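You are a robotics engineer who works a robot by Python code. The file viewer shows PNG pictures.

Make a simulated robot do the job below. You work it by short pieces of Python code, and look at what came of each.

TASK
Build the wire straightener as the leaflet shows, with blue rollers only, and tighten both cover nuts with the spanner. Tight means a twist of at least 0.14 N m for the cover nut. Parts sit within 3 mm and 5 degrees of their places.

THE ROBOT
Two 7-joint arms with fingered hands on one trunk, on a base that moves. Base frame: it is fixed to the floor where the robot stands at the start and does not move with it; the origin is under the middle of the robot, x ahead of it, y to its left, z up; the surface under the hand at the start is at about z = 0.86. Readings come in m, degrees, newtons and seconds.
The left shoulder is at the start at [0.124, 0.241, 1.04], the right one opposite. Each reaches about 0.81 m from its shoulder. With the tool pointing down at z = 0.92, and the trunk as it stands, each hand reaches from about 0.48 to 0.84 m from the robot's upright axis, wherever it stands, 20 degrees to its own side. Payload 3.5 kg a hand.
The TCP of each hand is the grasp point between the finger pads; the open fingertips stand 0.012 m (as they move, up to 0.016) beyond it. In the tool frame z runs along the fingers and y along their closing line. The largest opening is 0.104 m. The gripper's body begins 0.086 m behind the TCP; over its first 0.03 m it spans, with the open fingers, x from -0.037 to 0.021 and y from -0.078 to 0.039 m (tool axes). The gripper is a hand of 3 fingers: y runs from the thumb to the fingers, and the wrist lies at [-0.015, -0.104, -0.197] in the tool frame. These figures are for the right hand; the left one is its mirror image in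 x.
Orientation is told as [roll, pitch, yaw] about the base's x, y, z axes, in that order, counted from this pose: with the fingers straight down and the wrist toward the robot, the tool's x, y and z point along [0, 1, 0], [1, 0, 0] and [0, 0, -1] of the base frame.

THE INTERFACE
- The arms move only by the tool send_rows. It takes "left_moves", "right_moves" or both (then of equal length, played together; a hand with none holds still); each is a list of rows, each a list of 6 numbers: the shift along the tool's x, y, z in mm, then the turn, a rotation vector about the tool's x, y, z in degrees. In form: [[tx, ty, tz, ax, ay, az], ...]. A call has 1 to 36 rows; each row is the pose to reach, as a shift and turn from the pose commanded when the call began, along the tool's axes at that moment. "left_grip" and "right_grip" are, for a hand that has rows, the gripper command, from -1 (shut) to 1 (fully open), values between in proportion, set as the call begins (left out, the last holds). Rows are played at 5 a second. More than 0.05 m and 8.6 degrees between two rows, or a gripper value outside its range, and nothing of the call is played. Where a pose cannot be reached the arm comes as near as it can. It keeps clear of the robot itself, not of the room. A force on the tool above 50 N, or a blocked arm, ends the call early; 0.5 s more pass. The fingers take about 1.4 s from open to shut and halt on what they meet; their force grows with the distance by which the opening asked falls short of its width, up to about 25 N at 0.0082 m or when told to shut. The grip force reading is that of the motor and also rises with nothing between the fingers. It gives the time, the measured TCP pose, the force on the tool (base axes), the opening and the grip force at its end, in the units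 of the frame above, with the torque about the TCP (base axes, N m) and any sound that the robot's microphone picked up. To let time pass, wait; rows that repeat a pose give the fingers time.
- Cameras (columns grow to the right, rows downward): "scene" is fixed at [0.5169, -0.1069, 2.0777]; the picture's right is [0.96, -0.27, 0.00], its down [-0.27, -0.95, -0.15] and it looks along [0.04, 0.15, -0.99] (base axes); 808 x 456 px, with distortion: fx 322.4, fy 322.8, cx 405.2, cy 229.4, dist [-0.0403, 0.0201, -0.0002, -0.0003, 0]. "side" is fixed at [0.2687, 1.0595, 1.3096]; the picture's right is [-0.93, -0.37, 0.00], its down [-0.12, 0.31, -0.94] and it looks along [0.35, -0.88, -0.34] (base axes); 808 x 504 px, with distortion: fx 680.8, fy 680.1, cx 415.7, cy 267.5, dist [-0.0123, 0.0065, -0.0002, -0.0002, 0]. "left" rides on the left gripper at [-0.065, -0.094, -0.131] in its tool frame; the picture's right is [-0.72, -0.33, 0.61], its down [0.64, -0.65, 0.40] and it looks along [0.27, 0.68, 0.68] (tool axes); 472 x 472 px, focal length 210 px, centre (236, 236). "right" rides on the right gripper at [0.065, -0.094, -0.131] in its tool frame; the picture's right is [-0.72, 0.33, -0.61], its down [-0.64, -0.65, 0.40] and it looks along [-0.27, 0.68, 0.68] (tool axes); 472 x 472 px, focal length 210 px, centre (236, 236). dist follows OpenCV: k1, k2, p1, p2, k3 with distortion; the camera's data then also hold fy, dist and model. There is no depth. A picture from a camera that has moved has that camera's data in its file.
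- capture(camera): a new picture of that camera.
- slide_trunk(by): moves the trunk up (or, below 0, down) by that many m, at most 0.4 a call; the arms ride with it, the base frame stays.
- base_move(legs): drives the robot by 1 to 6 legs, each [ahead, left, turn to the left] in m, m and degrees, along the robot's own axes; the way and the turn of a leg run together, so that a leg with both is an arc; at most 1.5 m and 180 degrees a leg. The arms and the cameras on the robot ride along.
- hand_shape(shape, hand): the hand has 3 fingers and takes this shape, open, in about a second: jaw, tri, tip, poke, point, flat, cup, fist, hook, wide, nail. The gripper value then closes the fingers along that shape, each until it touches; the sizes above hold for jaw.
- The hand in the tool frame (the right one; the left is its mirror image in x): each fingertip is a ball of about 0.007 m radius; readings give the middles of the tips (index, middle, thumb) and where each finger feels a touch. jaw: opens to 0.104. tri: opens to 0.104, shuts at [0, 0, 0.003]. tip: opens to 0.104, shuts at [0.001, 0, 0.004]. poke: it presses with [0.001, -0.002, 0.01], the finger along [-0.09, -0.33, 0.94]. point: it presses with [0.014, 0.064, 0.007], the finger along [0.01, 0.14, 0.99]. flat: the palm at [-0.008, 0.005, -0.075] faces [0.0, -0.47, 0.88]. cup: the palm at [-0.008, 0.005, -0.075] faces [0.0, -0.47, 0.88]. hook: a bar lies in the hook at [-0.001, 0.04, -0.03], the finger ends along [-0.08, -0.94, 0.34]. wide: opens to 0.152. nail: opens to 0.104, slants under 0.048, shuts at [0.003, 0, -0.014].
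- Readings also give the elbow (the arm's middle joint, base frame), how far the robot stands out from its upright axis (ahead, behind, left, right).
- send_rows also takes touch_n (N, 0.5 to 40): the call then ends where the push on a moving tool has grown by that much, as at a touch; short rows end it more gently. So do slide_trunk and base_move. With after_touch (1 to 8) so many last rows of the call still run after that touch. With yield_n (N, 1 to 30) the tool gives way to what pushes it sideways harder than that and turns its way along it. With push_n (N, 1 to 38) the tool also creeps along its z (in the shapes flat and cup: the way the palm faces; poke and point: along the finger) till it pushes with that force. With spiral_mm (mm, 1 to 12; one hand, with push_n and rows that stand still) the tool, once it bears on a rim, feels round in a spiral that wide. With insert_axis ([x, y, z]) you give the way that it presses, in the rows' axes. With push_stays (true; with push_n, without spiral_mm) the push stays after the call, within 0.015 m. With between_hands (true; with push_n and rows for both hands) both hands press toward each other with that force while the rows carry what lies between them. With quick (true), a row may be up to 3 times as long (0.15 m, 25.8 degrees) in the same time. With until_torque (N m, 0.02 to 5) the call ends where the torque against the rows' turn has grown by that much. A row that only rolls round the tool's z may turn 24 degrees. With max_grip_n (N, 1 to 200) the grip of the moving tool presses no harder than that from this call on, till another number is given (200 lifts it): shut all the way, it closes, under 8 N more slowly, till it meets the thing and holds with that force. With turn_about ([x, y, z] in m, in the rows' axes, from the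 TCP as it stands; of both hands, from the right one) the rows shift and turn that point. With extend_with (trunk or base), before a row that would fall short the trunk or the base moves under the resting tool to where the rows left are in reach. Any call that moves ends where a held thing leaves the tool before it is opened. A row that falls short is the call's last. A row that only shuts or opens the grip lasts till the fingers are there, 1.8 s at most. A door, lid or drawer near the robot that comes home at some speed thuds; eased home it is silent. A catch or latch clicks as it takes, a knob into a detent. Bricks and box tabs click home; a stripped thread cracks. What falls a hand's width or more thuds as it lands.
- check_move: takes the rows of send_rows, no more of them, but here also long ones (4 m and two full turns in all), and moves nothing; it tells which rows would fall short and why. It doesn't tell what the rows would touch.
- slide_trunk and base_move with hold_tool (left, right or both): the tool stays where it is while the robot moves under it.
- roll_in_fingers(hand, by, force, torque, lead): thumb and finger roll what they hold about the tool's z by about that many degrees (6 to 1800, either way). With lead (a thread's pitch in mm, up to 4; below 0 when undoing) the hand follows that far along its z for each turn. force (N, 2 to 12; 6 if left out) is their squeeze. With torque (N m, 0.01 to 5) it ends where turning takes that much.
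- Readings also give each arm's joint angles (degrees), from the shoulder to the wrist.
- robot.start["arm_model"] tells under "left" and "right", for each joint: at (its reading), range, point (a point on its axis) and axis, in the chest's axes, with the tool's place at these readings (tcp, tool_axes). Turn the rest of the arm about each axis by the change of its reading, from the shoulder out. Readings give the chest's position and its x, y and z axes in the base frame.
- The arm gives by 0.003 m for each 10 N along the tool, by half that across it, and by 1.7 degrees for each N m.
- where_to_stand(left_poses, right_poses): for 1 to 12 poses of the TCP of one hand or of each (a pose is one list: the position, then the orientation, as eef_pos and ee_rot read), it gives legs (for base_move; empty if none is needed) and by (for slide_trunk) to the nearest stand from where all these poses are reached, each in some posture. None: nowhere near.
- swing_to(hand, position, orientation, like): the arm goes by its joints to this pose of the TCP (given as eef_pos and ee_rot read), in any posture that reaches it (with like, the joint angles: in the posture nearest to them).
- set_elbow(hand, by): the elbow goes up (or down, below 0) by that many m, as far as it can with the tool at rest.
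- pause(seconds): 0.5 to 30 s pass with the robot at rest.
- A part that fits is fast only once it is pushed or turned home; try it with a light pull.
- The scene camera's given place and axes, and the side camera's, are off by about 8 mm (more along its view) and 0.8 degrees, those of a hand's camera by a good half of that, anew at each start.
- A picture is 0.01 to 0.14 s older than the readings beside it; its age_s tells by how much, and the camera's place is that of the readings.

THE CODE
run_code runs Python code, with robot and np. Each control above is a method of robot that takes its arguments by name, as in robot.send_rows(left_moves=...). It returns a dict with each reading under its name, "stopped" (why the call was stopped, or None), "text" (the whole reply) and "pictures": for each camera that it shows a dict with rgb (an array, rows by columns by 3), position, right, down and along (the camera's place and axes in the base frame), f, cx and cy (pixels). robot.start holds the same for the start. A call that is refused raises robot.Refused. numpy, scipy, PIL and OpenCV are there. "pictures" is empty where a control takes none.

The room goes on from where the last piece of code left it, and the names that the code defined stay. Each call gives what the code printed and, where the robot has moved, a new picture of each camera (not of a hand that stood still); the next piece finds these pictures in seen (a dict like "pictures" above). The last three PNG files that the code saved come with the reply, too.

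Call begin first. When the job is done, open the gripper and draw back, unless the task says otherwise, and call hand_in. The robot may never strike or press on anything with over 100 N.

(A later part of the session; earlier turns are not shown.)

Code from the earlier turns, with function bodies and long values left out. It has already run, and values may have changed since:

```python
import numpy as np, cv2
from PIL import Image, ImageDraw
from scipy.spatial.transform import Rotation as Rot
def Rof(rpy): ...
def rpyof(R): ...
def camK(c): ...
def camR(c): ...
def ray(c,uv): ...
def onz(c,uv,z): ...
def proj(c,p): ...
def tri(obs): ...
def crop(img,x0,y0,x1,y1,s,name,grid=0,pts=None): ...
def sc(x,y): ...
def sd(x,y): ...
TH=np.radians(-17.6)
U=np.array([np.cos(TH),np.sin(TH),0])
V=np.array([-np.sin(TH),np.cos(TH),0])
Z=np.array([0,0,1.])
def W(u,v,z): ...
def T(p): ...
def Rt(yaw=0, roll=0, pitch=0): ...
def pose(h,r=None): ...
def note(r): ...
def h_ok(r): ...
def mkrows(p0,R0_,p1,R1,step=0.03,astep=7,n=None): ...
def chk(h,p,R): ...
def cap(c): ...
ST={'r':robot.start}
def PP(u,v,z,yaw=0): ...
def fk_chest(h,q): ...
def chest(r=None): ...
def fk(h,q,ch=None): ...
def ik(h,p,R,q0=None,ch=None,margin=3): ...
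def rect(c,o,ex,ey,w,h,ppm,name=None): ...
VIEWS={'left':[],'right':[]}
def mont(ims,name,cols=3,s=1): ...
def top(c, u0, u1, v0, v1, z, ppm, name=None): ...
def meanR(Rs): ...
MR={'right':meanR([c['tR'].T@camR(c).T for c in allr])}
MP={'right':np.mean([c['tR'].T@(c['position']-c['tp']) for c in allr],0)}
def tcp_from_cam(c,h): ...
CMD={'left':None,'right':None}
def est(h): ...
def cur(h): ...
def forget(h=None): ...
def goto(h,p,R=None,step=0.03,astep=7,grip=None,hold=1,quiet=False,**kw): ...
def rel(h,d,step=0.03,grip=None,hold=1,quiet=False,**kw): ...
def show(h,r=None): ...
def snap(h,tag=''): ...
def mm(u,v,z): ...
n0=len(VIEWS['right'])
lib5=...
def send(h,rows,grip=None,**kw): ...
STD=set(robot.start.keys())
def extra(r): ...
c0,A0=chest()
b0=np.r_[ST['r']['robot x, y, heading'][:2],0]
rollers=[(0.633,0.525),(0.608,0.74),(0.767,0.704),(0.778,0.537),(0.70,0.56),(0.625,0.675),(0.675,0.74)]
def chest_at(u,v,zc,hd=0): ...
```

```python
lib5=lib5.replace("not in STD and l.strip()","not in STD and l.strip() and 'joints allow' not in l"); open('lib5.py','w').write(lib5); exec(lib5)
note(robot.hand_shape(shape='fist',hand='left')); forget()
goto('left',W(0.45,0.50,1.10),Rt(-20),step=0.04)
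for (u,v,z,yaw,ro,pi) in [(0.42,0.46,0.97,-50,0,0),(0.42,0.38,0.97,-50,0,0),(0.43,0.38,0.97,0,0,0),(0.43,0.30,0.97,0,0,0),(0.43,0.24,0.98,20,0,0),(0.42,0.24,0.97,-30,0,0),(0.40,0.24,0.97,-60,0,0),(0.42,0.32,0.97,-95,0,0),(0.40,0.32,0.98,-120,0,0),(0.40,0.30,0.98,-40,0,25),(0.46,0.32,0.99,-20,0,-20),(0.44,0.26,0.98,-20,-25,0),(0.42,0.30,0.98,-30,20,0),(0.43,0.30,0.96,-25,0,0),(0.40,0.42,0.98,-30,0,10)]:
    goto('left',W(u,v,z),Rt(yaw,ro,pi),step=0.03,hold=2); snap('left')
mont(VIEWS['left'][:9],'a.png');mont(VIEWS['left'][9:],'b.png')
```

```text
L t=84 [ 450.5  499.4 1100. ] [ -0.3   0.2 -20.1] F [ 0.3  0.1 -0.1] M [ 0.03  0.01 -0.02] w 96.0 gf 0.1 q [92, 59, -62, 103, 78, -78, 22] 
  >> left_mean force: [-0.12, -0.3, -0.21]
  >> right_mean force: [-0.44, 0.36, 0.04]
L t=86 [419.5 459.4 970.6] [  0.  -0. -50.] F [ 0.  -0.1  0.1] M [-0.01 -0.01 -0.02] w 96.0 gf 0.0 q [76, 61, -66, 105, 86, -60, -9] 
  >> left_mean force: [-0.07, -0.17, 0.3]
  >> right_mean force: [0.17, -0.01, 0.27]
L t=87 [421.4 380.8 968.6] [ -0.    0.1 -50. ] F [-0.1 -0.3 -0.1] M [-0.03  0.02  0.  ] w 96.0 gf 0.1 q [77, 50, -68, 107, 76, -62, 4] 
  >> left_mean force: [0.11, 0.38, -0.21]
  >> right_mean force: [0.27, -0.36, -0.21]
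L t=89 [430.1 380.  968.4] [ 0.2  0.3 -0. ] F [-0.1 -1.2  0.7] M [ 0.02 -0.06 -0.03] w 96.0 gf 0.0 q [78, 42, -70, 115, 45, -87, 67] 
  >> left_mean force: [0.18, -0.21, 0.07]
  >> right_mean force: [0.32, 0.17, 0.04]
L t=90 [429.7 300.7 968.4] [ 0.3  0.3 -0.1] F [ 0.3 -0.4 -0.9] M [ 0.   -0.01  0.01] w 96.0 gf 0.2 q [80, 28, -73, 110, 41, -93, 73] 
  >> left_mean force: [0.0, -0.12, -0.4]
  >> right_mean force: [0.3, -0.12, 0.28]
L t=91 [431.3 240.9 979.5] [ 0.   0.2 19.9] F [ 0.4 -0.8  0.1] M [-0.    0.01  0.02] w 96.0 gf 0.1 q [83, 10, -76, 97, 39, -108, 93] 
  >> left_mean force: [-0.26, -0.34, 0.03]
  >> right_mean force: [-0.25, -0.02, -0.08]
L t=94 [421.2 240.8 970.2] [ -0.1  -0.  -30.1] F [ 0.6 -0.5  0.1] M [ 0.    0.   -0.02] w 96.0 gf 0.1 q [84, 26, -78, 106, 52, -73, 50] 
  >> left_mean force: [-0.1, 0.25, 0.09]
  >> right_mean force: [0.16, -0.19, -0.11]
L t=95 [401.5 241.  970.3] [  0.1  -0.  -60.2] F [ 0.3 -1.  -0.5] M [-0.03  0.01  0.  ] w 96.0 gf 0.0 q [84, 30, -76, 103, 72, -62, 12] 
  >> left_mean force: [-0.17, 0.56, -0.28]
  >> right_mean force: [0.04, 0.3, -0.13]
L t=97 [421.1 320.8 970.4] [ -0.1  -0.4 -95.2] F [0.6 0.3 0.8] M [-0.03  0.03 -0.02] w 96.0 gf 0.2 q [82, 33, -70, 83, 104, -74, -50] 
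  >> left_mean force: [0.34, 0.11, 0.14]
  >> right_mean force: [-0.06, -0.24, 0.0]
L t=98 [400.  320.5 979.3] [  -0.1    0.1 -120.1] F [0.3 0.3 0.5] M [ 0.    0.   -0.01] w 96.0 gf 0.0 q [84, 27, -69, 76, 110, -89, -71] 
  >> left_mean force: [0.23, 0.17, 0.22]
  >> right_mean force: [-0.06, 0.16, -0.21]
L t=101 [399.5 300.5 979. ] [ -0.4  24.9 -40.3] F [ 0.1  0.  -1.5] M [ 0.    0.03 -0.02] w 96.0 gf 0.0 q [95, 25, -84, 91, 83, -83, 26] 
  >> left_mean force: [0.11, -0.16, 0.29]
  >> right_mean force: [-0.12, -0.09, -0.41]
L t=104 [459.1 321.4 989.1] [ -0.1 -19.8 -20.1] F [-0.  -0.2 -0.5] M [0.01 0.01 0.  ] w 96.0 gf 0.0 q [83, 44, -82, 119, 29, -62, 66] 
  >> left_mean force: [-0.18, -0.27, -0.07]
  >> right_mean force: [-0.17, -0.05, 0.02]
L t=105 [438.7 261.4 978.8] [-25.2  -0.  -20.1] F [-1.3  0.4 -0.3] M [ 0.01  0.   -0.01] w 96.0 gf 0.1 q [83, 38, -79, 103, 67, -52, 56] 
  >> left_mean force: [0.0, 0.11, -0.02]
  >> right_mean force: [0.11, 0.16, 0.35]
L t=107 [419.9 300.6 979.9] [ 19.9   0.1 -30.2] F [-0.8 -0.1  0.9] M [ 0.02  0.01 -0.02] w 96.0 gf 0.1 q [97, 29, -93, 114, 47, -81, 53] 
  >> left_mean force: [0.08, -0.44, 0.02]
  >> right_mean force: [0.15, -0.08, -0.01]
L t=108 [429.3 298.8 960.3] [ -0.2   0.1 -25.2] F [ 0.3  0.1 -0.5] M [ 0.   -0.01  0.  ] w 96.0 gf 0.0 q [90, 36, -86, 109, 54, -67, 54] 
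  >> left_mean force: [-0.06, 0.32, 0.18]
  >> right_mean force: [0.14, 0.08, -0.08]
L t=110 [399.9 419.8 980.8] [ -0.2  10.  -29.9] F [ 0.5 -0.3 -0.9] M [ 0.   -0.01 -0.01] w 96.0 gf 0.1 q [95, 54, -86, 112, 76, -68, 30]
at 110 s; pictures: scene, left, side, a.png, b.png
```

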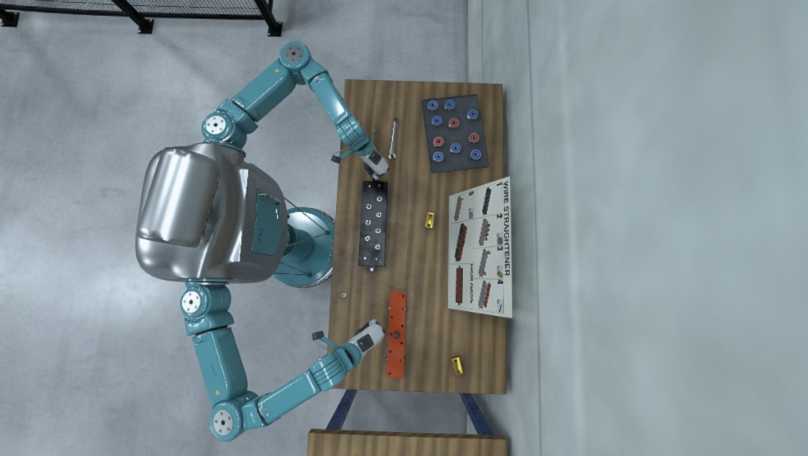

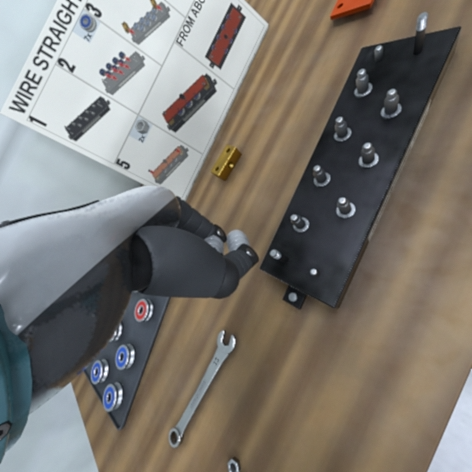

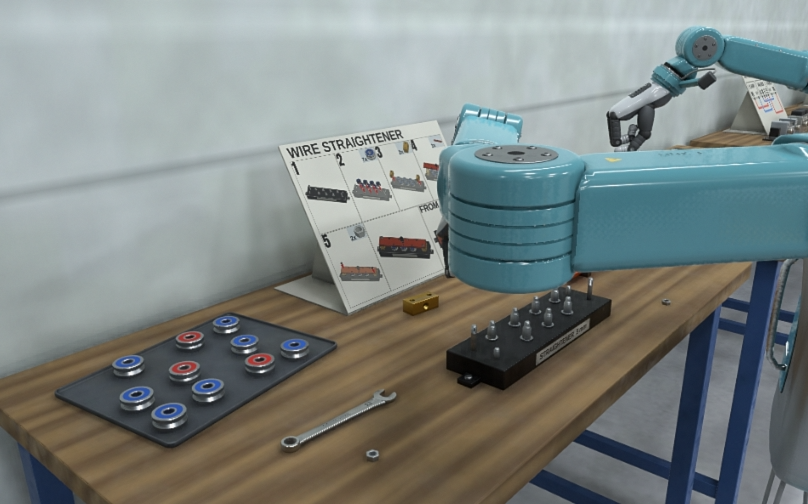

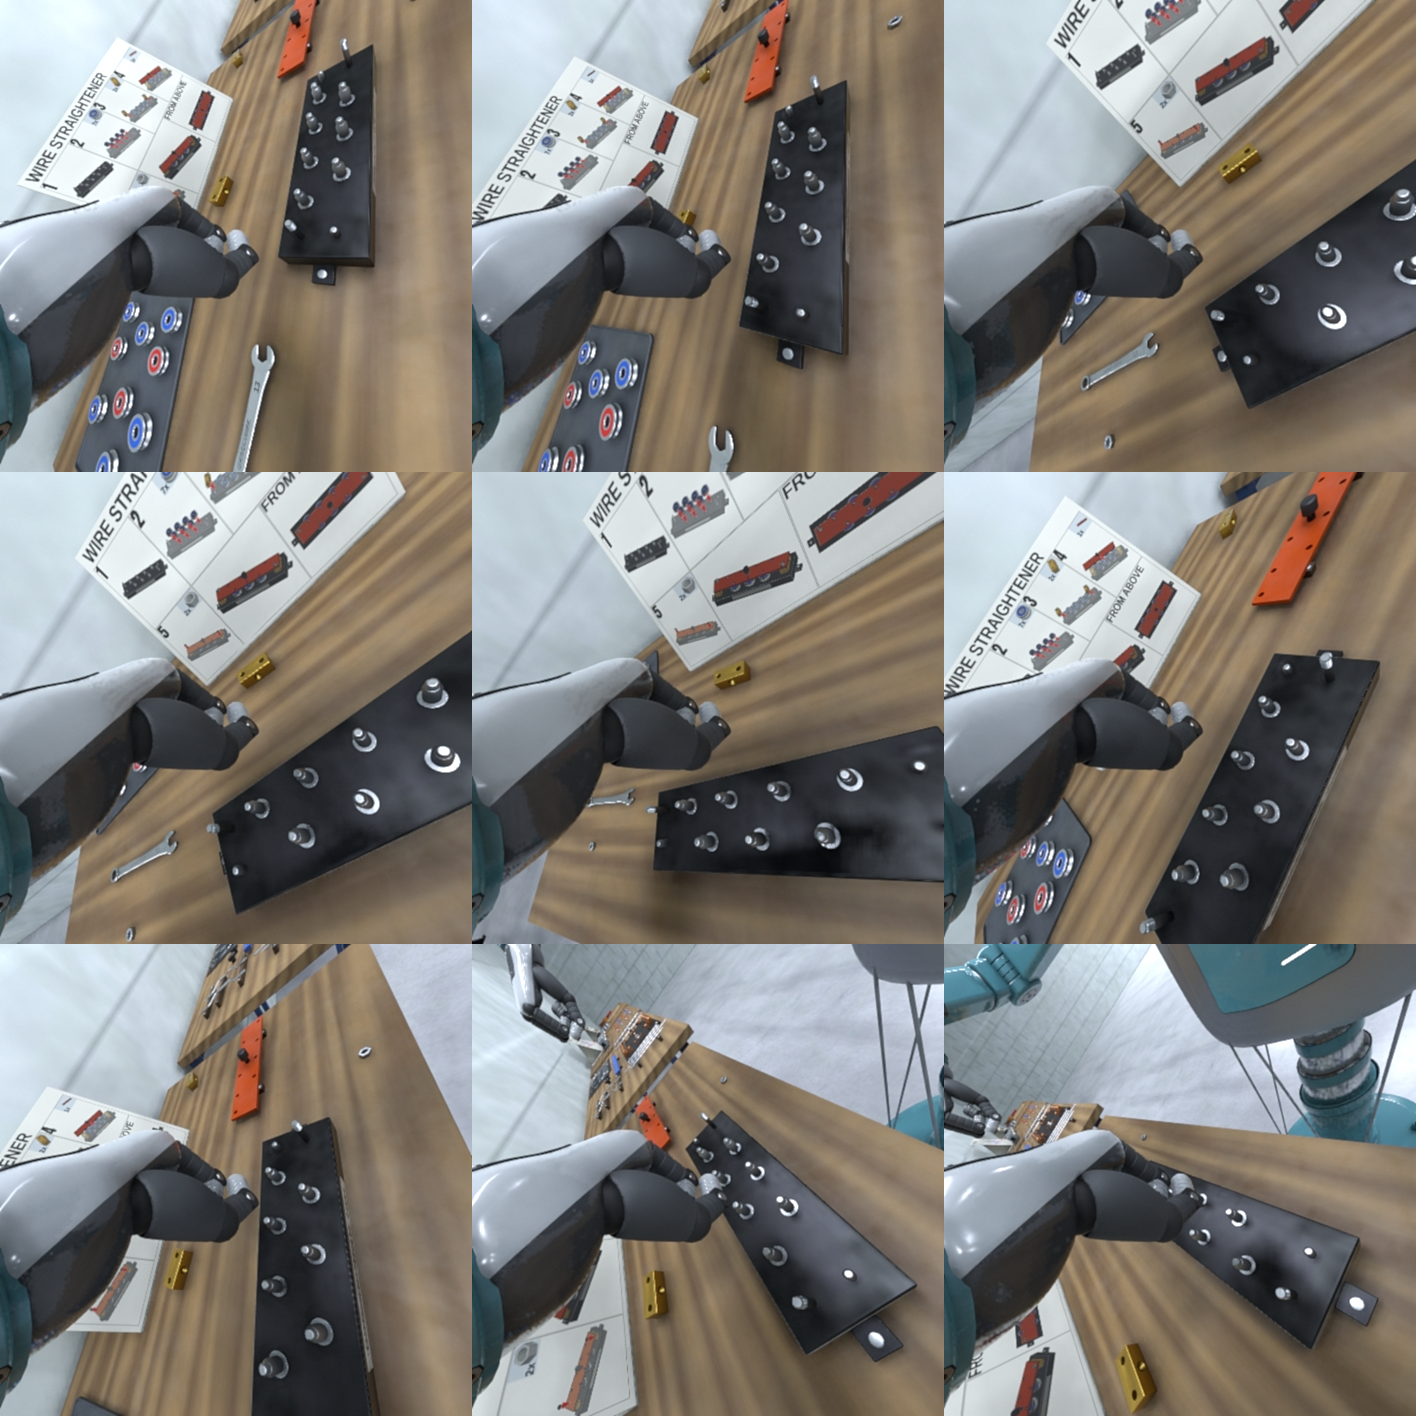

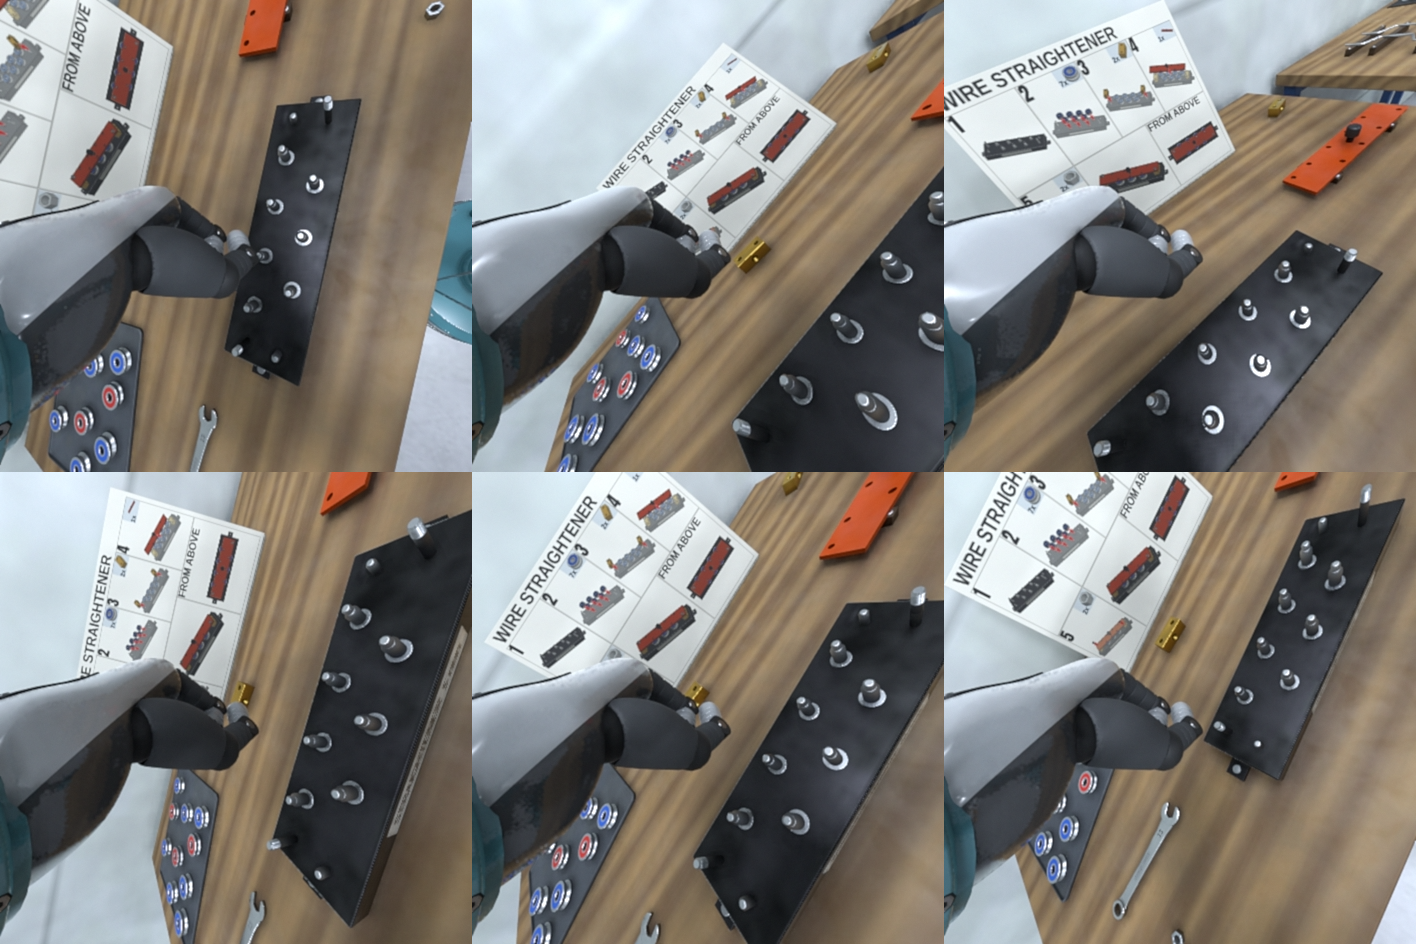

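```python
lib5=lib5.replace("and 'joints allow' not in l","and 'joints allow' not in l and 'mean ' not in l"); open('lib5.py','w').write(lib5); exec(lib5)
lib6=r'''
from scipy.ndimage import map_coordinates, gaussian_filter
RT=np.array([U,V,Z])   # base -> table
def rv(x): return Rot.from_rotvec(x,degrees=True).as_matrix()
def Rz(a):
    a=np.radians(a); return np.array([[np.cos(a),-np.sin(a),0],[np.sin(a),np.cos(a),0],[0,0,1.]])
def prior(c):
    # tool pose in table axes, mm
    if 'pri' not in c:
        p,R=tcp_from_cam(c,c['h']); c['pri']=(RT@(p+c['tp']+c['fp'])/3*1000, RT@meanR([R,c['tR'],c['fR']]))
    return c['pri']
def toolpose(c,d=None):
    p,R=prior(c); d=c.get('d',np.zeros(6)) if d is None else d
    return p+d[:3], rv(d[3:])@R
def campose(c,d=None,m=None):
    if 'fixed' in c: 
        d=c.get('d',np.zeros(6)) if d is None else d
        return RT@c['position']*1000+d[:3], rv(d[3:])@RT@camR(c).T
    h=c['h']; m=MOUNT[h] if m is None else m; p,R=toolpose(c,d)
    return p+R@(MP[h]*1000+m[:3]), R@rv(m[3:6])@MR[h]
def pj(c,P,cp=None):
    o,Rc=cp or campose(c); q=(np.asarray(P,float)-o)@Rc
    x=q[...,:2]/q[...,2:3]
    if 'fixed' in c:
        r2=(x**2).sum(-1,keepdims=True); x=x*(1+c['dist'][0]*r2+c['dist'][1]*r2*r2)
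        return x*[c['f'],c['fy']]+[c['cx']-.5,c['cy']-.5]
    return x*FOC+235.5
FOC=209.7
def rayT(c,uv):
    o,Rc=campose(c)
    if 'fixed' in c:
        K,d=camK(c); n=cv2.undistortPoints(np.array([[np.array(uv)+.5]],float),K,d)[0,0]
    else: n=(np.array(uv,float)-235.5)/FOC
    v=Rc@np.r_[n,1]; return o,v/np.linalg.norm(v)
def atz(c,uv,z):
    o,v=rayT(c,uv); return o+v*(z-o[2])/v[2]
def triT(obs):
    A=np.zeros((3,3));b=np.zeros(3)
    for c,uv in obs:
        o,v=rayT(c,uv); M=np.eye(3)-np.outer(v,v); A+=M; b+=M@o
    p=np.linalg.solve(A,b); return p,[np.round(pj(c,p)-np.array(uv),1) for c,uv in obs]
def topv(c,cu,cv_,z,hu,hv,s=6,pts=None,grid=10):
    # top view about (cu,cv_), +u up, +v left, s px per mm
    vs=cv_+hv-(np.arange(int(2*hv*s))+.5)/s; us=cu+hu-(np.arange(int(2*hu*s))+.5)/s
    Vv,Uu=np.meshgrid(vs,us); P=np.stack([Uu,Vv,np.full_like(Uu,z)],-1)
    x=pj(c,P).astype(np.float32); o,Rc=campose(c); x[((P-o)@Rc[:,2])<=1]=-1e4
    im=Image.fromarray(cv2.remap(c['rgb'],x[...,0],x[...,1],cv2.INTER_CUBIC)); d=ImageDraw.Draw(im)
    if grid:
        for a in np.arange(np.ceil((cv_-hv)/grid)*grid,cv_+hv,grid):
            X=(cv_+hv-a)*s; d.line([(X,0),(X,6)],fill=(255,255,0)); d.text((X+2,6),'%d'%a,fill=(255,255,0))
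        for a in np.arange(np.ceil((cu-hu)/grid)*grid,cu+hu,grid):
            Y=(cu+hu-a)*s; d.line([(0,Y),(6,Y)],fill=(255,255,0)); d.text((8,Y-5),'%d'%a,fill=(255,255,0))
    if pts is not None:
        pts=np.atleast_2d(pts); pts=o+(pts-o)*((z-o[2])/(pts[:,2]-o[2]))[:,None]
        for p in pts:
            X=(cv_+hv-p[1])*s;Y=(cu+hu-p[0])*s; d.ellipse([X-1,Y-1,X+1,Y+1],fill=(0,255,0))
    return np.array(im)
def chan(c,k):
    key='ch_'+k
    if key not in c:
        im=c['rgb'].astype(float)
        g={'g':lambda:im.mean(2),'b':lambda:im[...,2]-im[...,0],'r':lambda:im[...,0]-im[...,1],'R':lambda:im[...,0],'B':lambda:im[...,2],'y':lambda:(im[...,0]+im[...,1])/2-im[...,2]*1.5}[k]()
        c[key]=gaussian_filter(g,0.5)
    return c[key]
def polymask(poly,h):
    m=np.zeros((472,472),np.uint8); cv2.fillPoly(m,[np.array(poly,np.int32)],1)
    return (m[:,::-1] if h=='left' else m).astype(bool)
FIST=[(203,250),(218,215),(260,200),(290,176),(330,176),(472,205),(472,472),(445,452),(380,362),(318,305),(228,305)]
def handmask(c):
    if 'mask' not in c:
        if 'fixed' in c: c['mask']=np.zeros(c['rgb'].shape[:2],bool)
        elif c['shape']=='fist': c['mask']=polymask(FIST,c['h'])
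        else: c['mask']=fingermask(c)
    return c['mask']
def circ(cen,r,n=24,a0=0):
    a=np.radians(a0+np.arange(n)*360/n); N=np.stack([np.cos(a),np.sin(a),0*a],1)
    return np.array(cen)+r*N,N
def seg(a,b,nrm,n):
    t=((np.arange(n)+.5)/n)[:,None]; return np.array(a)*(1-t)+np.array(b)*t,np.tile(np.array(nrm,float),(n,1))
def find(c,P,N,pol,ch,rng,thr,ok):
    # P points, N outward normals (level), pol=+1: brighter outside
    cp=campose(c); x=pj(c,P,cp); Tn=np.cross(N,[0,0,1.]) if N.shape[1]==3 else N[:,3:]
    t=pj(c,P+Tn*0.2,cp)-x; t/=np.linalg.norm(t,axis=1,keepdims=True)+1e-12
    n=np.stack([t[:,1],-t[:,0]],1); o=pj(c,P+N[:,:3]*0.2,cp)-x; n*=np.sign((n*o).sum(1))[:,None]
    H,Wd=c['rgb'].shape[:2]
    ok=ok&(((P-cp[0])@cp[1][:,2])>20)&(x[:,0]>3)&(x[:,0]<Wd-4)&(x[:,1]>3)&(x[:,1]<H-4)
    xi=np.clip(np.round(np.nan_to_num(x)).astype(int),0,[Wd-1,H-1]); ok&=~handmask(c)[xi[:,1],xi[:,0]]
    s=np.arange(-rng-.75,rng+.76,0.25); G=np.zeros((len(P),len(s)-4))
    for k in set(ch):
        i=np.where(ch==k)[0]; q=x[i,None,:]+s[None,:,None]*n[i,None,:]
        pr=map_coordinates(chan(c,k),[q[...,1],q[...,0]],order=1,mode='nearest')
        g=(pr[:,4:]-pr[:,:-4]); G[i]=np.where(pol[i,None]==0,np.abs(g),g*pol[i,None])
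    ss=s[2:-2]; j=np.argmax(G*np.exp(-0.5*(ss/(1.2*rng))**2),1); gm=G[np.arange(len(P)),j]
    ok&=(gm>thr)&(j>0)&(j<len(ss)-1)
    w=np.clip(G-0.6*gm[:,None],0,None)*(np.abs(ss[None]-ss[j][:,None])<=1.26)
    off=(w*ss).sum(1)/(w.sum(1)+1e-9)
    return x+off[:,None]*n,n,ok
def pack(parts):
    # parts: (P,N,pol,chan,ok,weight)
    P=np.concatenate([p[0] for p in parts]); N=np.concatenate([p[1] for p in parts])
    f=lambda i:np.concatenate([np.broadcast_to(p[i],len(p[0])) for p in parts])
    return P,N,f(2),f(3),f(4).astype(bool),f(5)
def fit(views,model,x0,xsig,ranges=(4,3,2,1.5),mount=False,dsig=(0.5,0.08),thr=6,sig=0.5,verbose=True,its=2):
    x=np.array(x0,float); xs=np.array(xsig,float); fr=np.where(xs>0)[0]; nx=len(fr)
    hs=['left','right'] if mount else []; nm=6*len(hs); nv=6 if dsig else 0; n=nx+nm+nv*len(views)
    for rng in ranges:
        obs=[]
        for c in views:
            P,N,pol,ch,ok,w=model(x,campose(c)[0],c); tg,nn,ok=find(c,P,N,pol,ch,rng,thr,ok)
            obs.append((tg[ok],nn[ok],ok,w[ok])); c['last']=(tg[ok],P)
        for it in range(its):
            A=np.zeros((n,n)); b=np.zeros(n); allr=[]
            for k,(c,(tg,nn,ok,w)) in enumerate(zip(views,obs)):
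                d=c.setdefault('d',np.zeros(6)); cp=campose(c); P=model(x,cp[0],c)[0][ok]
                f=lambda P,cp:((pj(c,P,cp)-tg)*nn).sum(1)
                r=f(P,cp); J=[];ix=[]
                for a,i in enumerate(fr):
                    y=x.copy(); y[i]+=1e-3; J.append((f(model(y,cp[0],c)[0][ok],cp)-r)*1e3); ix.append(a)
                if mount and 'fixed' not in c:
                    for i in range(6):
                        m=MOUNT[c['h']].copy(); m[i]+=1e-3; J.append((f(P,campose(c,m=m))-r)*1e3); ix.append(nx+6*hs.index(c['h'])+i)
                for i in range(nv):
                    e=d.copy(); e[i]+=1e-3; J.append((f(P,campose(c,d=e))-r)*1e3); ix.append(nx+nm+6*k+i)
                J=np.array(J).T.reshape(len(r),len(ix)); ww=w/sig**2/(1+(r/(0.35*rng))**2)
                A[np.ix_(ix,ix)]+=J.T@(J*ww[:,None]); b[ix]-=J.T@(r*ww); allr.append(r)
                if nv:
                    ds=c.get('dsig',dsig); pw=1/np.array([ds[0]]*3+[ds[1]]*3)**2; i=np.arange(6)+nx+nm+6*k; A[i,i]+=pw; b[i]-=pw*d
            i=np.arange(nx); A[i,i]+=1/xs[fr]**2; b[i]-=(x-np.array(x0))[fr]/xs[fr]**2
            for a,h in enumerate(hs):
                pw=1/np.array([5.]*3+[.6]*3)**2; i=np.arange(6)+nx+6*a; A[i,i]+=pw; b[i]-=pw*MOUNT[h]
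            s=np.linalg.solve(A,b); x[fr]+=s[:nx]
            for a,h in enumerate(hs): MOUNT[h]=MOUNT[h]+s[nx+6*a:nx+6*a+6]
            if nv:
                for k,c in enumerate(views): c['d']=c['d']+s[nx+nm+6*k:nx+nm+6*k+6]
    r=np.concatenate(allr); C=np.linalg.inv(A); sd=np.zeros(len(x)); sd[fr]=np.sqrt(np.diag(C))[:nx]
    if verbose: print('fit n',len(r),'med|r| %.2f'%np.median(np.abs(r)),'x',np.round(x,2),'sd',np.round(sd[fr],2))
    fit.C=C; fit.n=len(r); fit.med=np.median(np.abs(r))
    return x
def over(c,box,s,P=None,tg=None):
    x0,y0,x1,y1=[int(a) for a in box]; im=crop(c,x0,y0,x1,y1,s,None); d=ImageDraw.Draw(im)
    for pts,col in ((None if P is None else pj(c,P),(0,255,0)),(tg,(255,0,255))):
        if pts is None: continue
        for u,v in np.atleast_2d(pts):
            X=(u-x0+.5)*s;Y=(v-y0+.5)*s; d.ellipse([X-1,Y-1,X+1,Y+1],fill=col)
    return np.array(im)
def near(c,p,half,s,P=None,tg=None):
    u,v=pj(c,p); return over(c,(round(u)-half,round(v)-half,round(u)+half,round(v)+half),s,P,tg)
# plate: x = u,v,z,yaw, hw,hl, pitch,row, rc,hc, ht,rt, sx,sy,hs,rs, hd,rd
def axles(x): return [(x[7],x[6]*k) for k in (1.5,0.5,-0.5,-1.5)]+[(-x[7],x[6]*k) for k in (1,0,-1)]
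def plate(x,o,c,lev=3):
    R=Rz(x[3]); t=x[:3]; ol=R.T@(o-t); hw,hl=x[4],x[5]; parts=[]
    for a,b,n,k in (((hw,-hl,0),(hw,hl,0),(1,0,0),60),((-hw,-hl,0),(-hw,hl,0),(-1,0,0),60),((-hw,hl,0),(hw,hl,0),(0,1,0),24),((-hw,-hl,0),(hw,-hl,0),(0,-1,0),24)):
        P,N=seg(a,b,n,k); ok=((ol-P)*N).sum(1)<-3
        if k==24: ok&=np.abs(P[:,0])>16
        parts.append((P,N,1,'R',ok,.5))
    if lev>=2:
        for a in axles(x):
            P,N=circ([a[0],a[1],x[9]],x[8],20); dv=ol[:2]-a; tn=np.linalg.norm(dv)/ol[2]; cs=N[:,:2]@dv/np.linalg.norm(dv)
            P[:,2]=np.where(cs>0,x[9]*0.3,x[9]); parts.append((P,N,-1,'g',cs>(-0.55 if tn>0.12 else -2),.5))
    if lev>=3:
        for a,hh,r in [(a,x[10],x[11]) for a in axles(x)]+[((x[12],x[13]),x[14],x[15]),((-x[12],-x[13]),x[14],x[15]),((-x[12],x[13]),x[16],x[17]),((x[12],-x[13]),x[16],x[17])]:
            P,N=circ([a[0],a[1],hh],r,10); tn=np.linalg.norm(ol[:2]-a)/(ol[2]-hh)
            parts.append((P,N,-1,'g',tn<0.7,.4))
    P,N,pol,ch,ok,w=pack(parts); return P@R.T+t,N@R.T,pol,ch,ok,w
'''
open('lib6.py','w').write(lib6); exec(lib6)
MR['left']=meanR([c['tR'].T@camR(c).T for c in VIEWS['left']]); MP['left']=np.mean([c['tR'].T@(c['position']-c['tp']) for c in VIEWS['left']],0)
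MR['right']=meanR([c['tR'].T@camR(c).T for c in VIEWS['right']]); MP['right']=np.mean([c['tR'].T@(c['position']-c['tp']) for c in VIEWS['right']],0)
print(MP)
MP['left']=np.array([-0.065,-0.094,-0.131]);MP['right']=np.array([0.065,-0.094,-0.131])
MOUNT={'left':np.zeros(6),'right':np.zeros(6)}
CAL=VIEWS['right'][:18]+VIEWS['left'][:15]
PX=np.array([396,257,889,-1.1, 46,155, 60,19.5, 8.6,1.5, 28,2.5, 20,133,42,3.2, 14,2.2])
sg=np.array([20,20,20,3, 3,5]+[0]*12)
PX=fit(CAL,lambda x,o,c:plate(x,o,c,1),PX,sg,ranges=(12,8,5,3,2),mount=True); print(MOUNT)
sg=np.array([20,20,20,3, 3,5,2,2,1,1]+[0]*8)
PX=fit(CAL,lambda x,o,c:plate(x,o,c,2),PX,sg,ranges=(3,2,1.5),mount=True); print(MOUNT)
mont([over(c,(0,130,320,450) if c['h']=='right' else (152,130,472,450),2.4,plate(PX,campose(c)[0],c)[0]) for c in (CAL[2],CAL[4],CAL[20],CAL[31])],'a.png',cols=2)
```

```text
{'right': array([ 0.0651, -0.0934, -0.1309]), 'left': array([-0.0642, -0.0927, -0.1308])}
fit n 2657 med|r| 0.09 x [389.85 253.18 888.81  -0.8   47.42 159.2   60.    19.5    8.6    1.5   28.     2.5   20.   133.    42.     3.2   14.     2.2 ] sd [0.18 0.2  0.56 0.06 0.09 0.27]
{'left': array([-2.2367,  3.0929,  0.0893,  0.0469,  0.4108, -0.5863]), 'right': array([-0.8565, -8.065 , -4.7004,  0.0778,  0.1443, -0.3559])}
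fit n 5458 med|r| 0.14 x [389.97 253.34 889.57  -0.87  47.15 158.89  59.97  19.49   8.73   5.96  28.     2.5   20.   133.    42.     3.2   14.     2.2 ] sd [0.16 0.16 0.5  0.06 0.07 0.2  0.07 0.03 0.02 0.18]
{'left': array([-2.3071,  2.5492,  0.1573, -0.0925,  0.4894, -0.5264]), 'right': array([-0.303 , -8.5872, -4.6562, -0.0657,  0.0445, -0.2874])}
at 110 s; pictures: a.png
```

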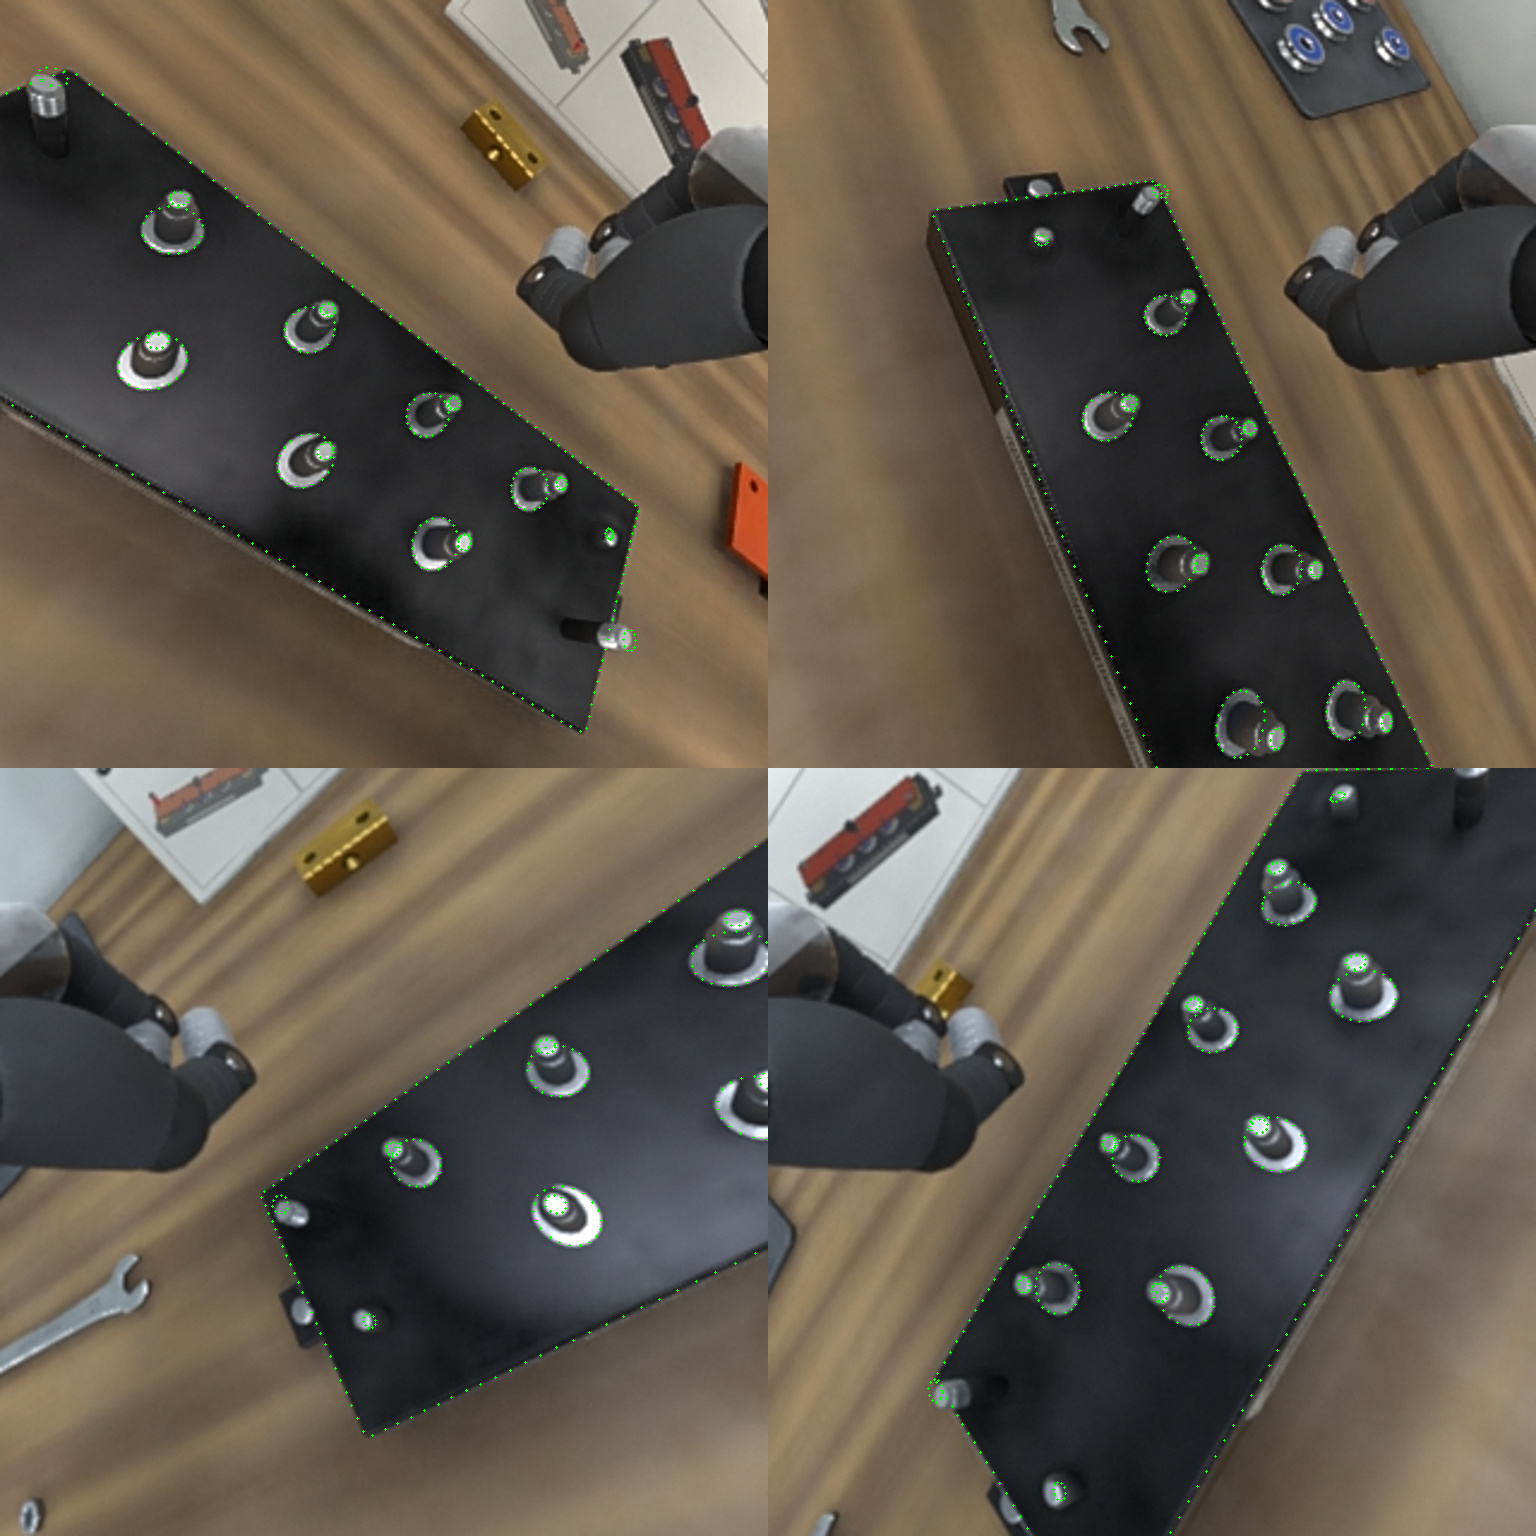

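```python
lib6=lib6.replace("P[:,2]=np.where(cs>0,x[9]*0.3,x[9]); ","P[:,2]=np.where(cs>0,x[9]-x[18],x[9]); ").replace("FOC=209.7\n","FOC=209.7\n"); open('lib6.py','w').write(lib6); exec(lib6)
PX=np.r_[PX[:18],1.0]; PX[9]=3; PX[14]=39
sg=np.array([20,20,20,3, 3,5,2,2,1,3,5,1,2,3,5,1,4,1,2])
for k in range(2): PX=fit(CAL,plate,PX,sg,ranges=(2,1.5,1.2),mount=True)
print(MOUNT); sd=np.sqrt(np.diag(fit.C)); print(sd[19:31])
print(np.std([c['d'] for c in CAL],0))
for c in CAL[9:]:
    if c['cmd'] is not None: 
        p,R=toolpose(c); print(c['h'],np.round(p-RT@c['cmd'][0]*1000,2),np.round(Rot.from_matrix(R@(RT@c['cmd'][1]).T).as_rotvec(degrees=True),2),np.round(c['d'],2))
def PL(a,b,z=0): return PX[:3]+Rz(PX[3])@np.array([a,b,z])
ims=[]
for c,pt in [(CAL[2],PL(20,133,25)),(CAL[1],PL(-20,-133,25)),(CAL[12],PL(-20,-133,25)),(CAL[12],PL(-20,133,8)),(CAL[10],PL(-19.5,60,15)),(CAL[12],PL(-19.5,-60,15))]:
    ims.append(near(c,pt,30,8,plate(PX,campose(c)[0],c)[0]))
mont(ims,'a.png')
```

```text
fit n 7078 med|r| 0.13 x [389.96 253.37 888.5   -0.88  47.54 159.56  59.97  19.48   9.01   5.24  28.88   3.08  19.01 134.94  39.22   3.16  15.01   2.74   1.55] sd [0.16 0.15 0.5  0.05 0.07 0.2  0.07 0.03 0.02 0.17 0.14 0.02 0.06 0.16 0.26 0.06 0.26 0.05 0.19]
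fit n 7078 med|r| 0.13 x [389.96 253.37 888.49  -0.88  47.54 159.57  59.97  19.48   9.01   5.25  28.89   3.09  19.   134.95  39.25   3.17  15.14   2.78   1.57] sd [0.16 0.15 0.5  0.05 0.07 0.2  0.07 0.03 0.02 0.17 0.14 0.02 0.06 0.16 0.26 0.06 0.25 0.05 0.19]
{'left': array([-2.1762,  3.1681, -0.2535,  0.0973,  0.4322, -0.5384]), 'right': array([-0.5887, -7.7725, -5.3498,  0.1794,  0.1566, -0.2767])}
[0.2584 0.2854 0.4689 0.0511 0.0399 0.0582 0.2506 0.2705 0.4648 0.0489 0.0393 0.0562]
[0.2765 0.4126 0.3238 0.0313 0.0117 0.0396]
right [-0.36 -0.9  -1.48] [-0.1  -0.07 -0.03] [ 0.45  0.92  0.1  -0.03 -0.01  0.11]
right [-0.99 -1.32  0.41] [-0.09 -0.33  0.06] [-0.35  0.12  0.5   0.03  0.02 -0.06]
right [ 0.01 -0.21  0.31] [ 0.01 -0.29  0.11] [ 0.06  0.03 -0.12  0.02 -0.01 -0.03]
right [0.12 0.11 0.12] [ 0.02 -0.17 -0.1 ] [-0.15  0.1  -0.14  0.12  0.01 -0.05]
right [-0.12 -1.59 -1.65] [ 0.1  -0.24 -0.04] [ 0.11  0.09 -0.48  0.06 -0.   -0.01]
right [-1.04 -0.9   0.61] [ 0.   -0.36  0.33] [ 0.02 -0.33  0.18 -0.   -0.01  0.02]
right [-0.84 -0.31 -0.57] [0.1  0.05 0.27] [ 0.19  0.62 -0.1   0.03 -0.02  0.03]
right [-0.9  -0.34  1.24] [ 0.27 -0.21  0.01] [-0.01  0.04 -0.04 -0.01 -0.   -0.01]
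right [-1.05 -1.48  1.53] [ 0.23 -0.05 -0.22] [ 0.15 -0.29 -0.2  -0.01 -0.   -0.03]
left [ 0.81 -0.4   0.97] [ 0.09 -0.07  0.01] [ 0.63  0.14 -0.06  0.04 -0.03  0.05]
left [ 1.97  0.65 -0.87] [0.04 0.05 0.1 ] [ 0.16 -0.36  0.25  0.   -0.01  0.04]
left [ 0.98 -0.17 -0.61] [ 0.16  0.28 -0.02] [-0.03 -0.38  0.78 -0.04 -0.01  0.02]
left [ 0.48  0.48 -1.67] [ 0.27  0.28 -0.13] [ 0.05 -0.33 -0.14  0.    0.   -0.01]
left [ 1.84  0.61 -0.28] [-0.04  0.24 -0.04] [ 0.02 -0.45  0.17 -0.01  0.01 -0.01]
left [1.15 0.32 0.13] [-0.12  0.06 -0.16] [-0.36 -0.36 -0.04 -0.02  0.01 -0.06]
left [ 1.72  1.   -0.37] [ 0.04 -0.12 -0.19] [ 0.08  0.02 -0.6   0.01 -0.01 -0.02]
left [ 1.08 -0.05 -0.2 ] [-0.38  0.15 -0.27] [-0.03 -0.41 -0.33  0.01 -0.03 -0.07]
left [-0.14  0.06 -1.32] [ 0.1   0.07 -0.14] [-0.2   0.07 -0.42  0.01 -0.01 -0.02]
left [ 0.18  0.6  -0.66] [-0.27  0.18 -0.04] [ 0.1   0.38  0.57  0.01 -0.01  0.03]
left [-1.1   1.77 -0.37] [ 0.03  0.19 -0.09] [-0.17  0.42  0.1   0.02 -0.01  0.02]
left [-1.    0.98 -1.42] [-0.19  0.06 -0.1 ] [-0.52 -0.73  0.03 -0.05  0.01 -0.04]
left [ 0.94  1.09 -0.58] [-0.08  0.14 -0.2 ] [ 0.46  0.06 -0.41 -0.02 -0.02  0.02]
left [0.34 0.16 0.31] [-0.14  0.19 -0.1 ] [ 0.21  1.22  0.12  0.01 -0.    0.04]
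left [0.45 0.02 1.21] [-0.16  0.09  0.17] [ 0.07  0.02  0.44 -0.01 -0.02  0.01]
at 110 s; pictures: a.png
```

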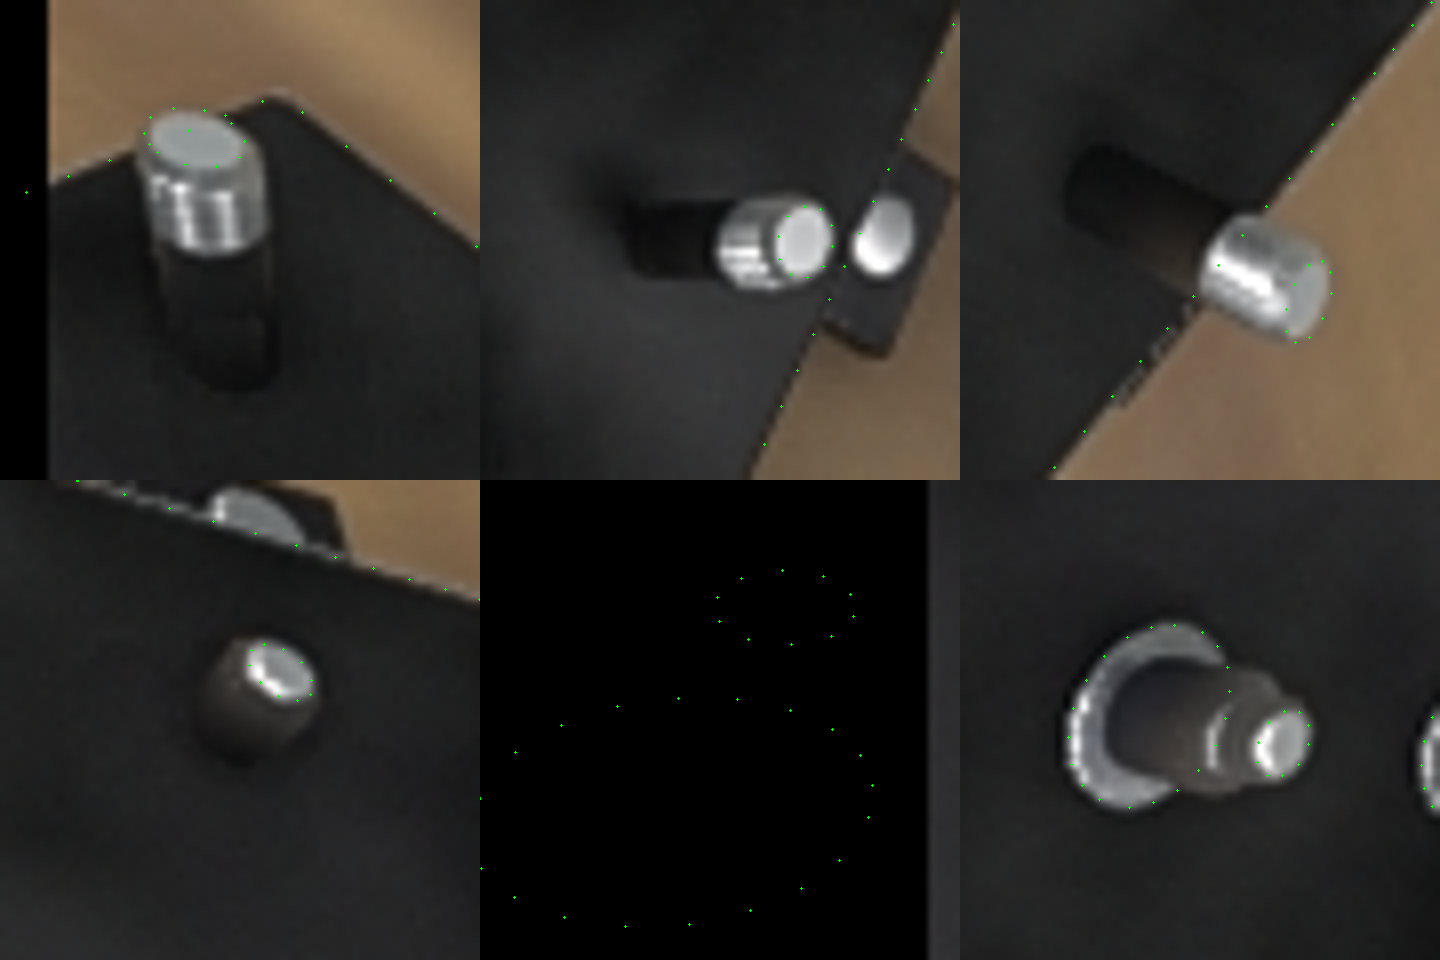

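```python
import pickle
def save():
    pickle.dump(dict(MOUNT=MOUNT,MR=MR,MP=MP,PX=PX),open('cal.pkl','wb'))
save()
goto('left',W(0.45,0.45,1.13),Rt(-15),step=0.04)
goto('right',W(0.40,-0.12,1.20),Rt(30),step=0.04)
def basepose():
    x,y,hd=ST['r']['robot x, y, heading']; t=T(np.array([x,y,0])); return t[0],t[1],hd-np.degrees(TH)
def drive(u,v,hd=0,**kw):
    u0,v0,h0=basepose(); d=Rz(-h0)@np.array([u-u0,v-v0,0]); legs=[]
    if np.linalg.norm(d)>0.002: legs.append([float(d[0]),float(d[1]),0.])
    if abs(hd-h0)>0.7: legs.append([0.,0.,float(hd-h0)])
    r=note(robot.base_move(legs=legs,**kw)); forget()
    print('base',np.round(basepose(),3),'chest',np.round(T(chest()[0]),3),r['stopped'] or '',extra(r) or '')
def trunk(zc,**kw):
    r=note(robot.slide_trunk(by=float(zc-chest()[0][2]),**kw)); forget(); print('chest',np.round(T(chest()[0]),3),r['stopped'] or '',extra(r) or '')
drive(-0.01,0.38,0); trunk(1.11)
show('left');show('right')
n0=len(VIEWS['left'])
for (u,v,z,yaw) in [(0.66,0.60,1.0,0),(0.68,0.70,0.98,-10),(0.74,0.66,0.97,0)]:
    goto('left',W(u,v,z),Rt(yaw),hold=2); snap('left')
mont(VIEWS['left'][n0:],'a.png')
```

```text
L t=111 [ 450.3  447.4 1128.3] [  0.1   0.  -15. ] F [-0.1  0.5  0.1] M [-0.    0.01 -0.03] w 96.0 gf 0.0 q [108, 53, -78, 104, 78, -78, 37] 
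R t=113 [ 402.  -118.2 1197.6] [ 0.1 -0.1 29.9] F [-0.1 -0.3 -0.3] M [0.01 0.   0.02] w 0.1 gf 0.1 q [118, 67, -76, 95, 101, -83, 2] 
base [-0.013  0.378 -0.3  ] chest [0.04  0.38  1.194]  
chest [0.067 0.379 1.11 ]  
L t=116 [ 533.5  606.  1046.1] [ -0.1  -0.3 -15. ] F [ 0.8  0.2 -0.1] M [ 0.01 -0.01 -0.02] w 96.0 gf 0.2 q [90, 49, -46, 111, 69, -96, 36] 
R t=116 [ 485.1   38.7 1115.8] [ 0.2 -0.  30. ] F [-0.1  0.7  0.5] M [-0.01  0.01  0.03] w 0.1 gf 0.0 q [94, 63, -36, 101, 91, -99, 6] 
L t=118 [662.4 600.  998.9] [ 0.1  0.6 -0.2] F [0.6 1.  1.4] M [-0.01 -0.03  0.04] w 96.0 gf 0.1 q [92, 32, -54, 80, 51, -88, 35] 
L t=119 [681.5 698.9 980.1] [ 0.1  0.4 -9.8] F [0.6 0.1 1.2] M [ 0.01  0.   -0.01] w 96.0 gf 0.0 q [89, 40, -49, 68, 60, -79, 9] 
L t=121 [741.8 659.5 968. ] [0.3 0.3 0.1] F [-0.   1.  -0.5] M [-0.04 -0.02 -0.02] w 96.0 gf 0.1 q [95, 24, -53, 46, 50, -73, 15]
at 121 s; pictures: scene, right, left, side, a.png
```

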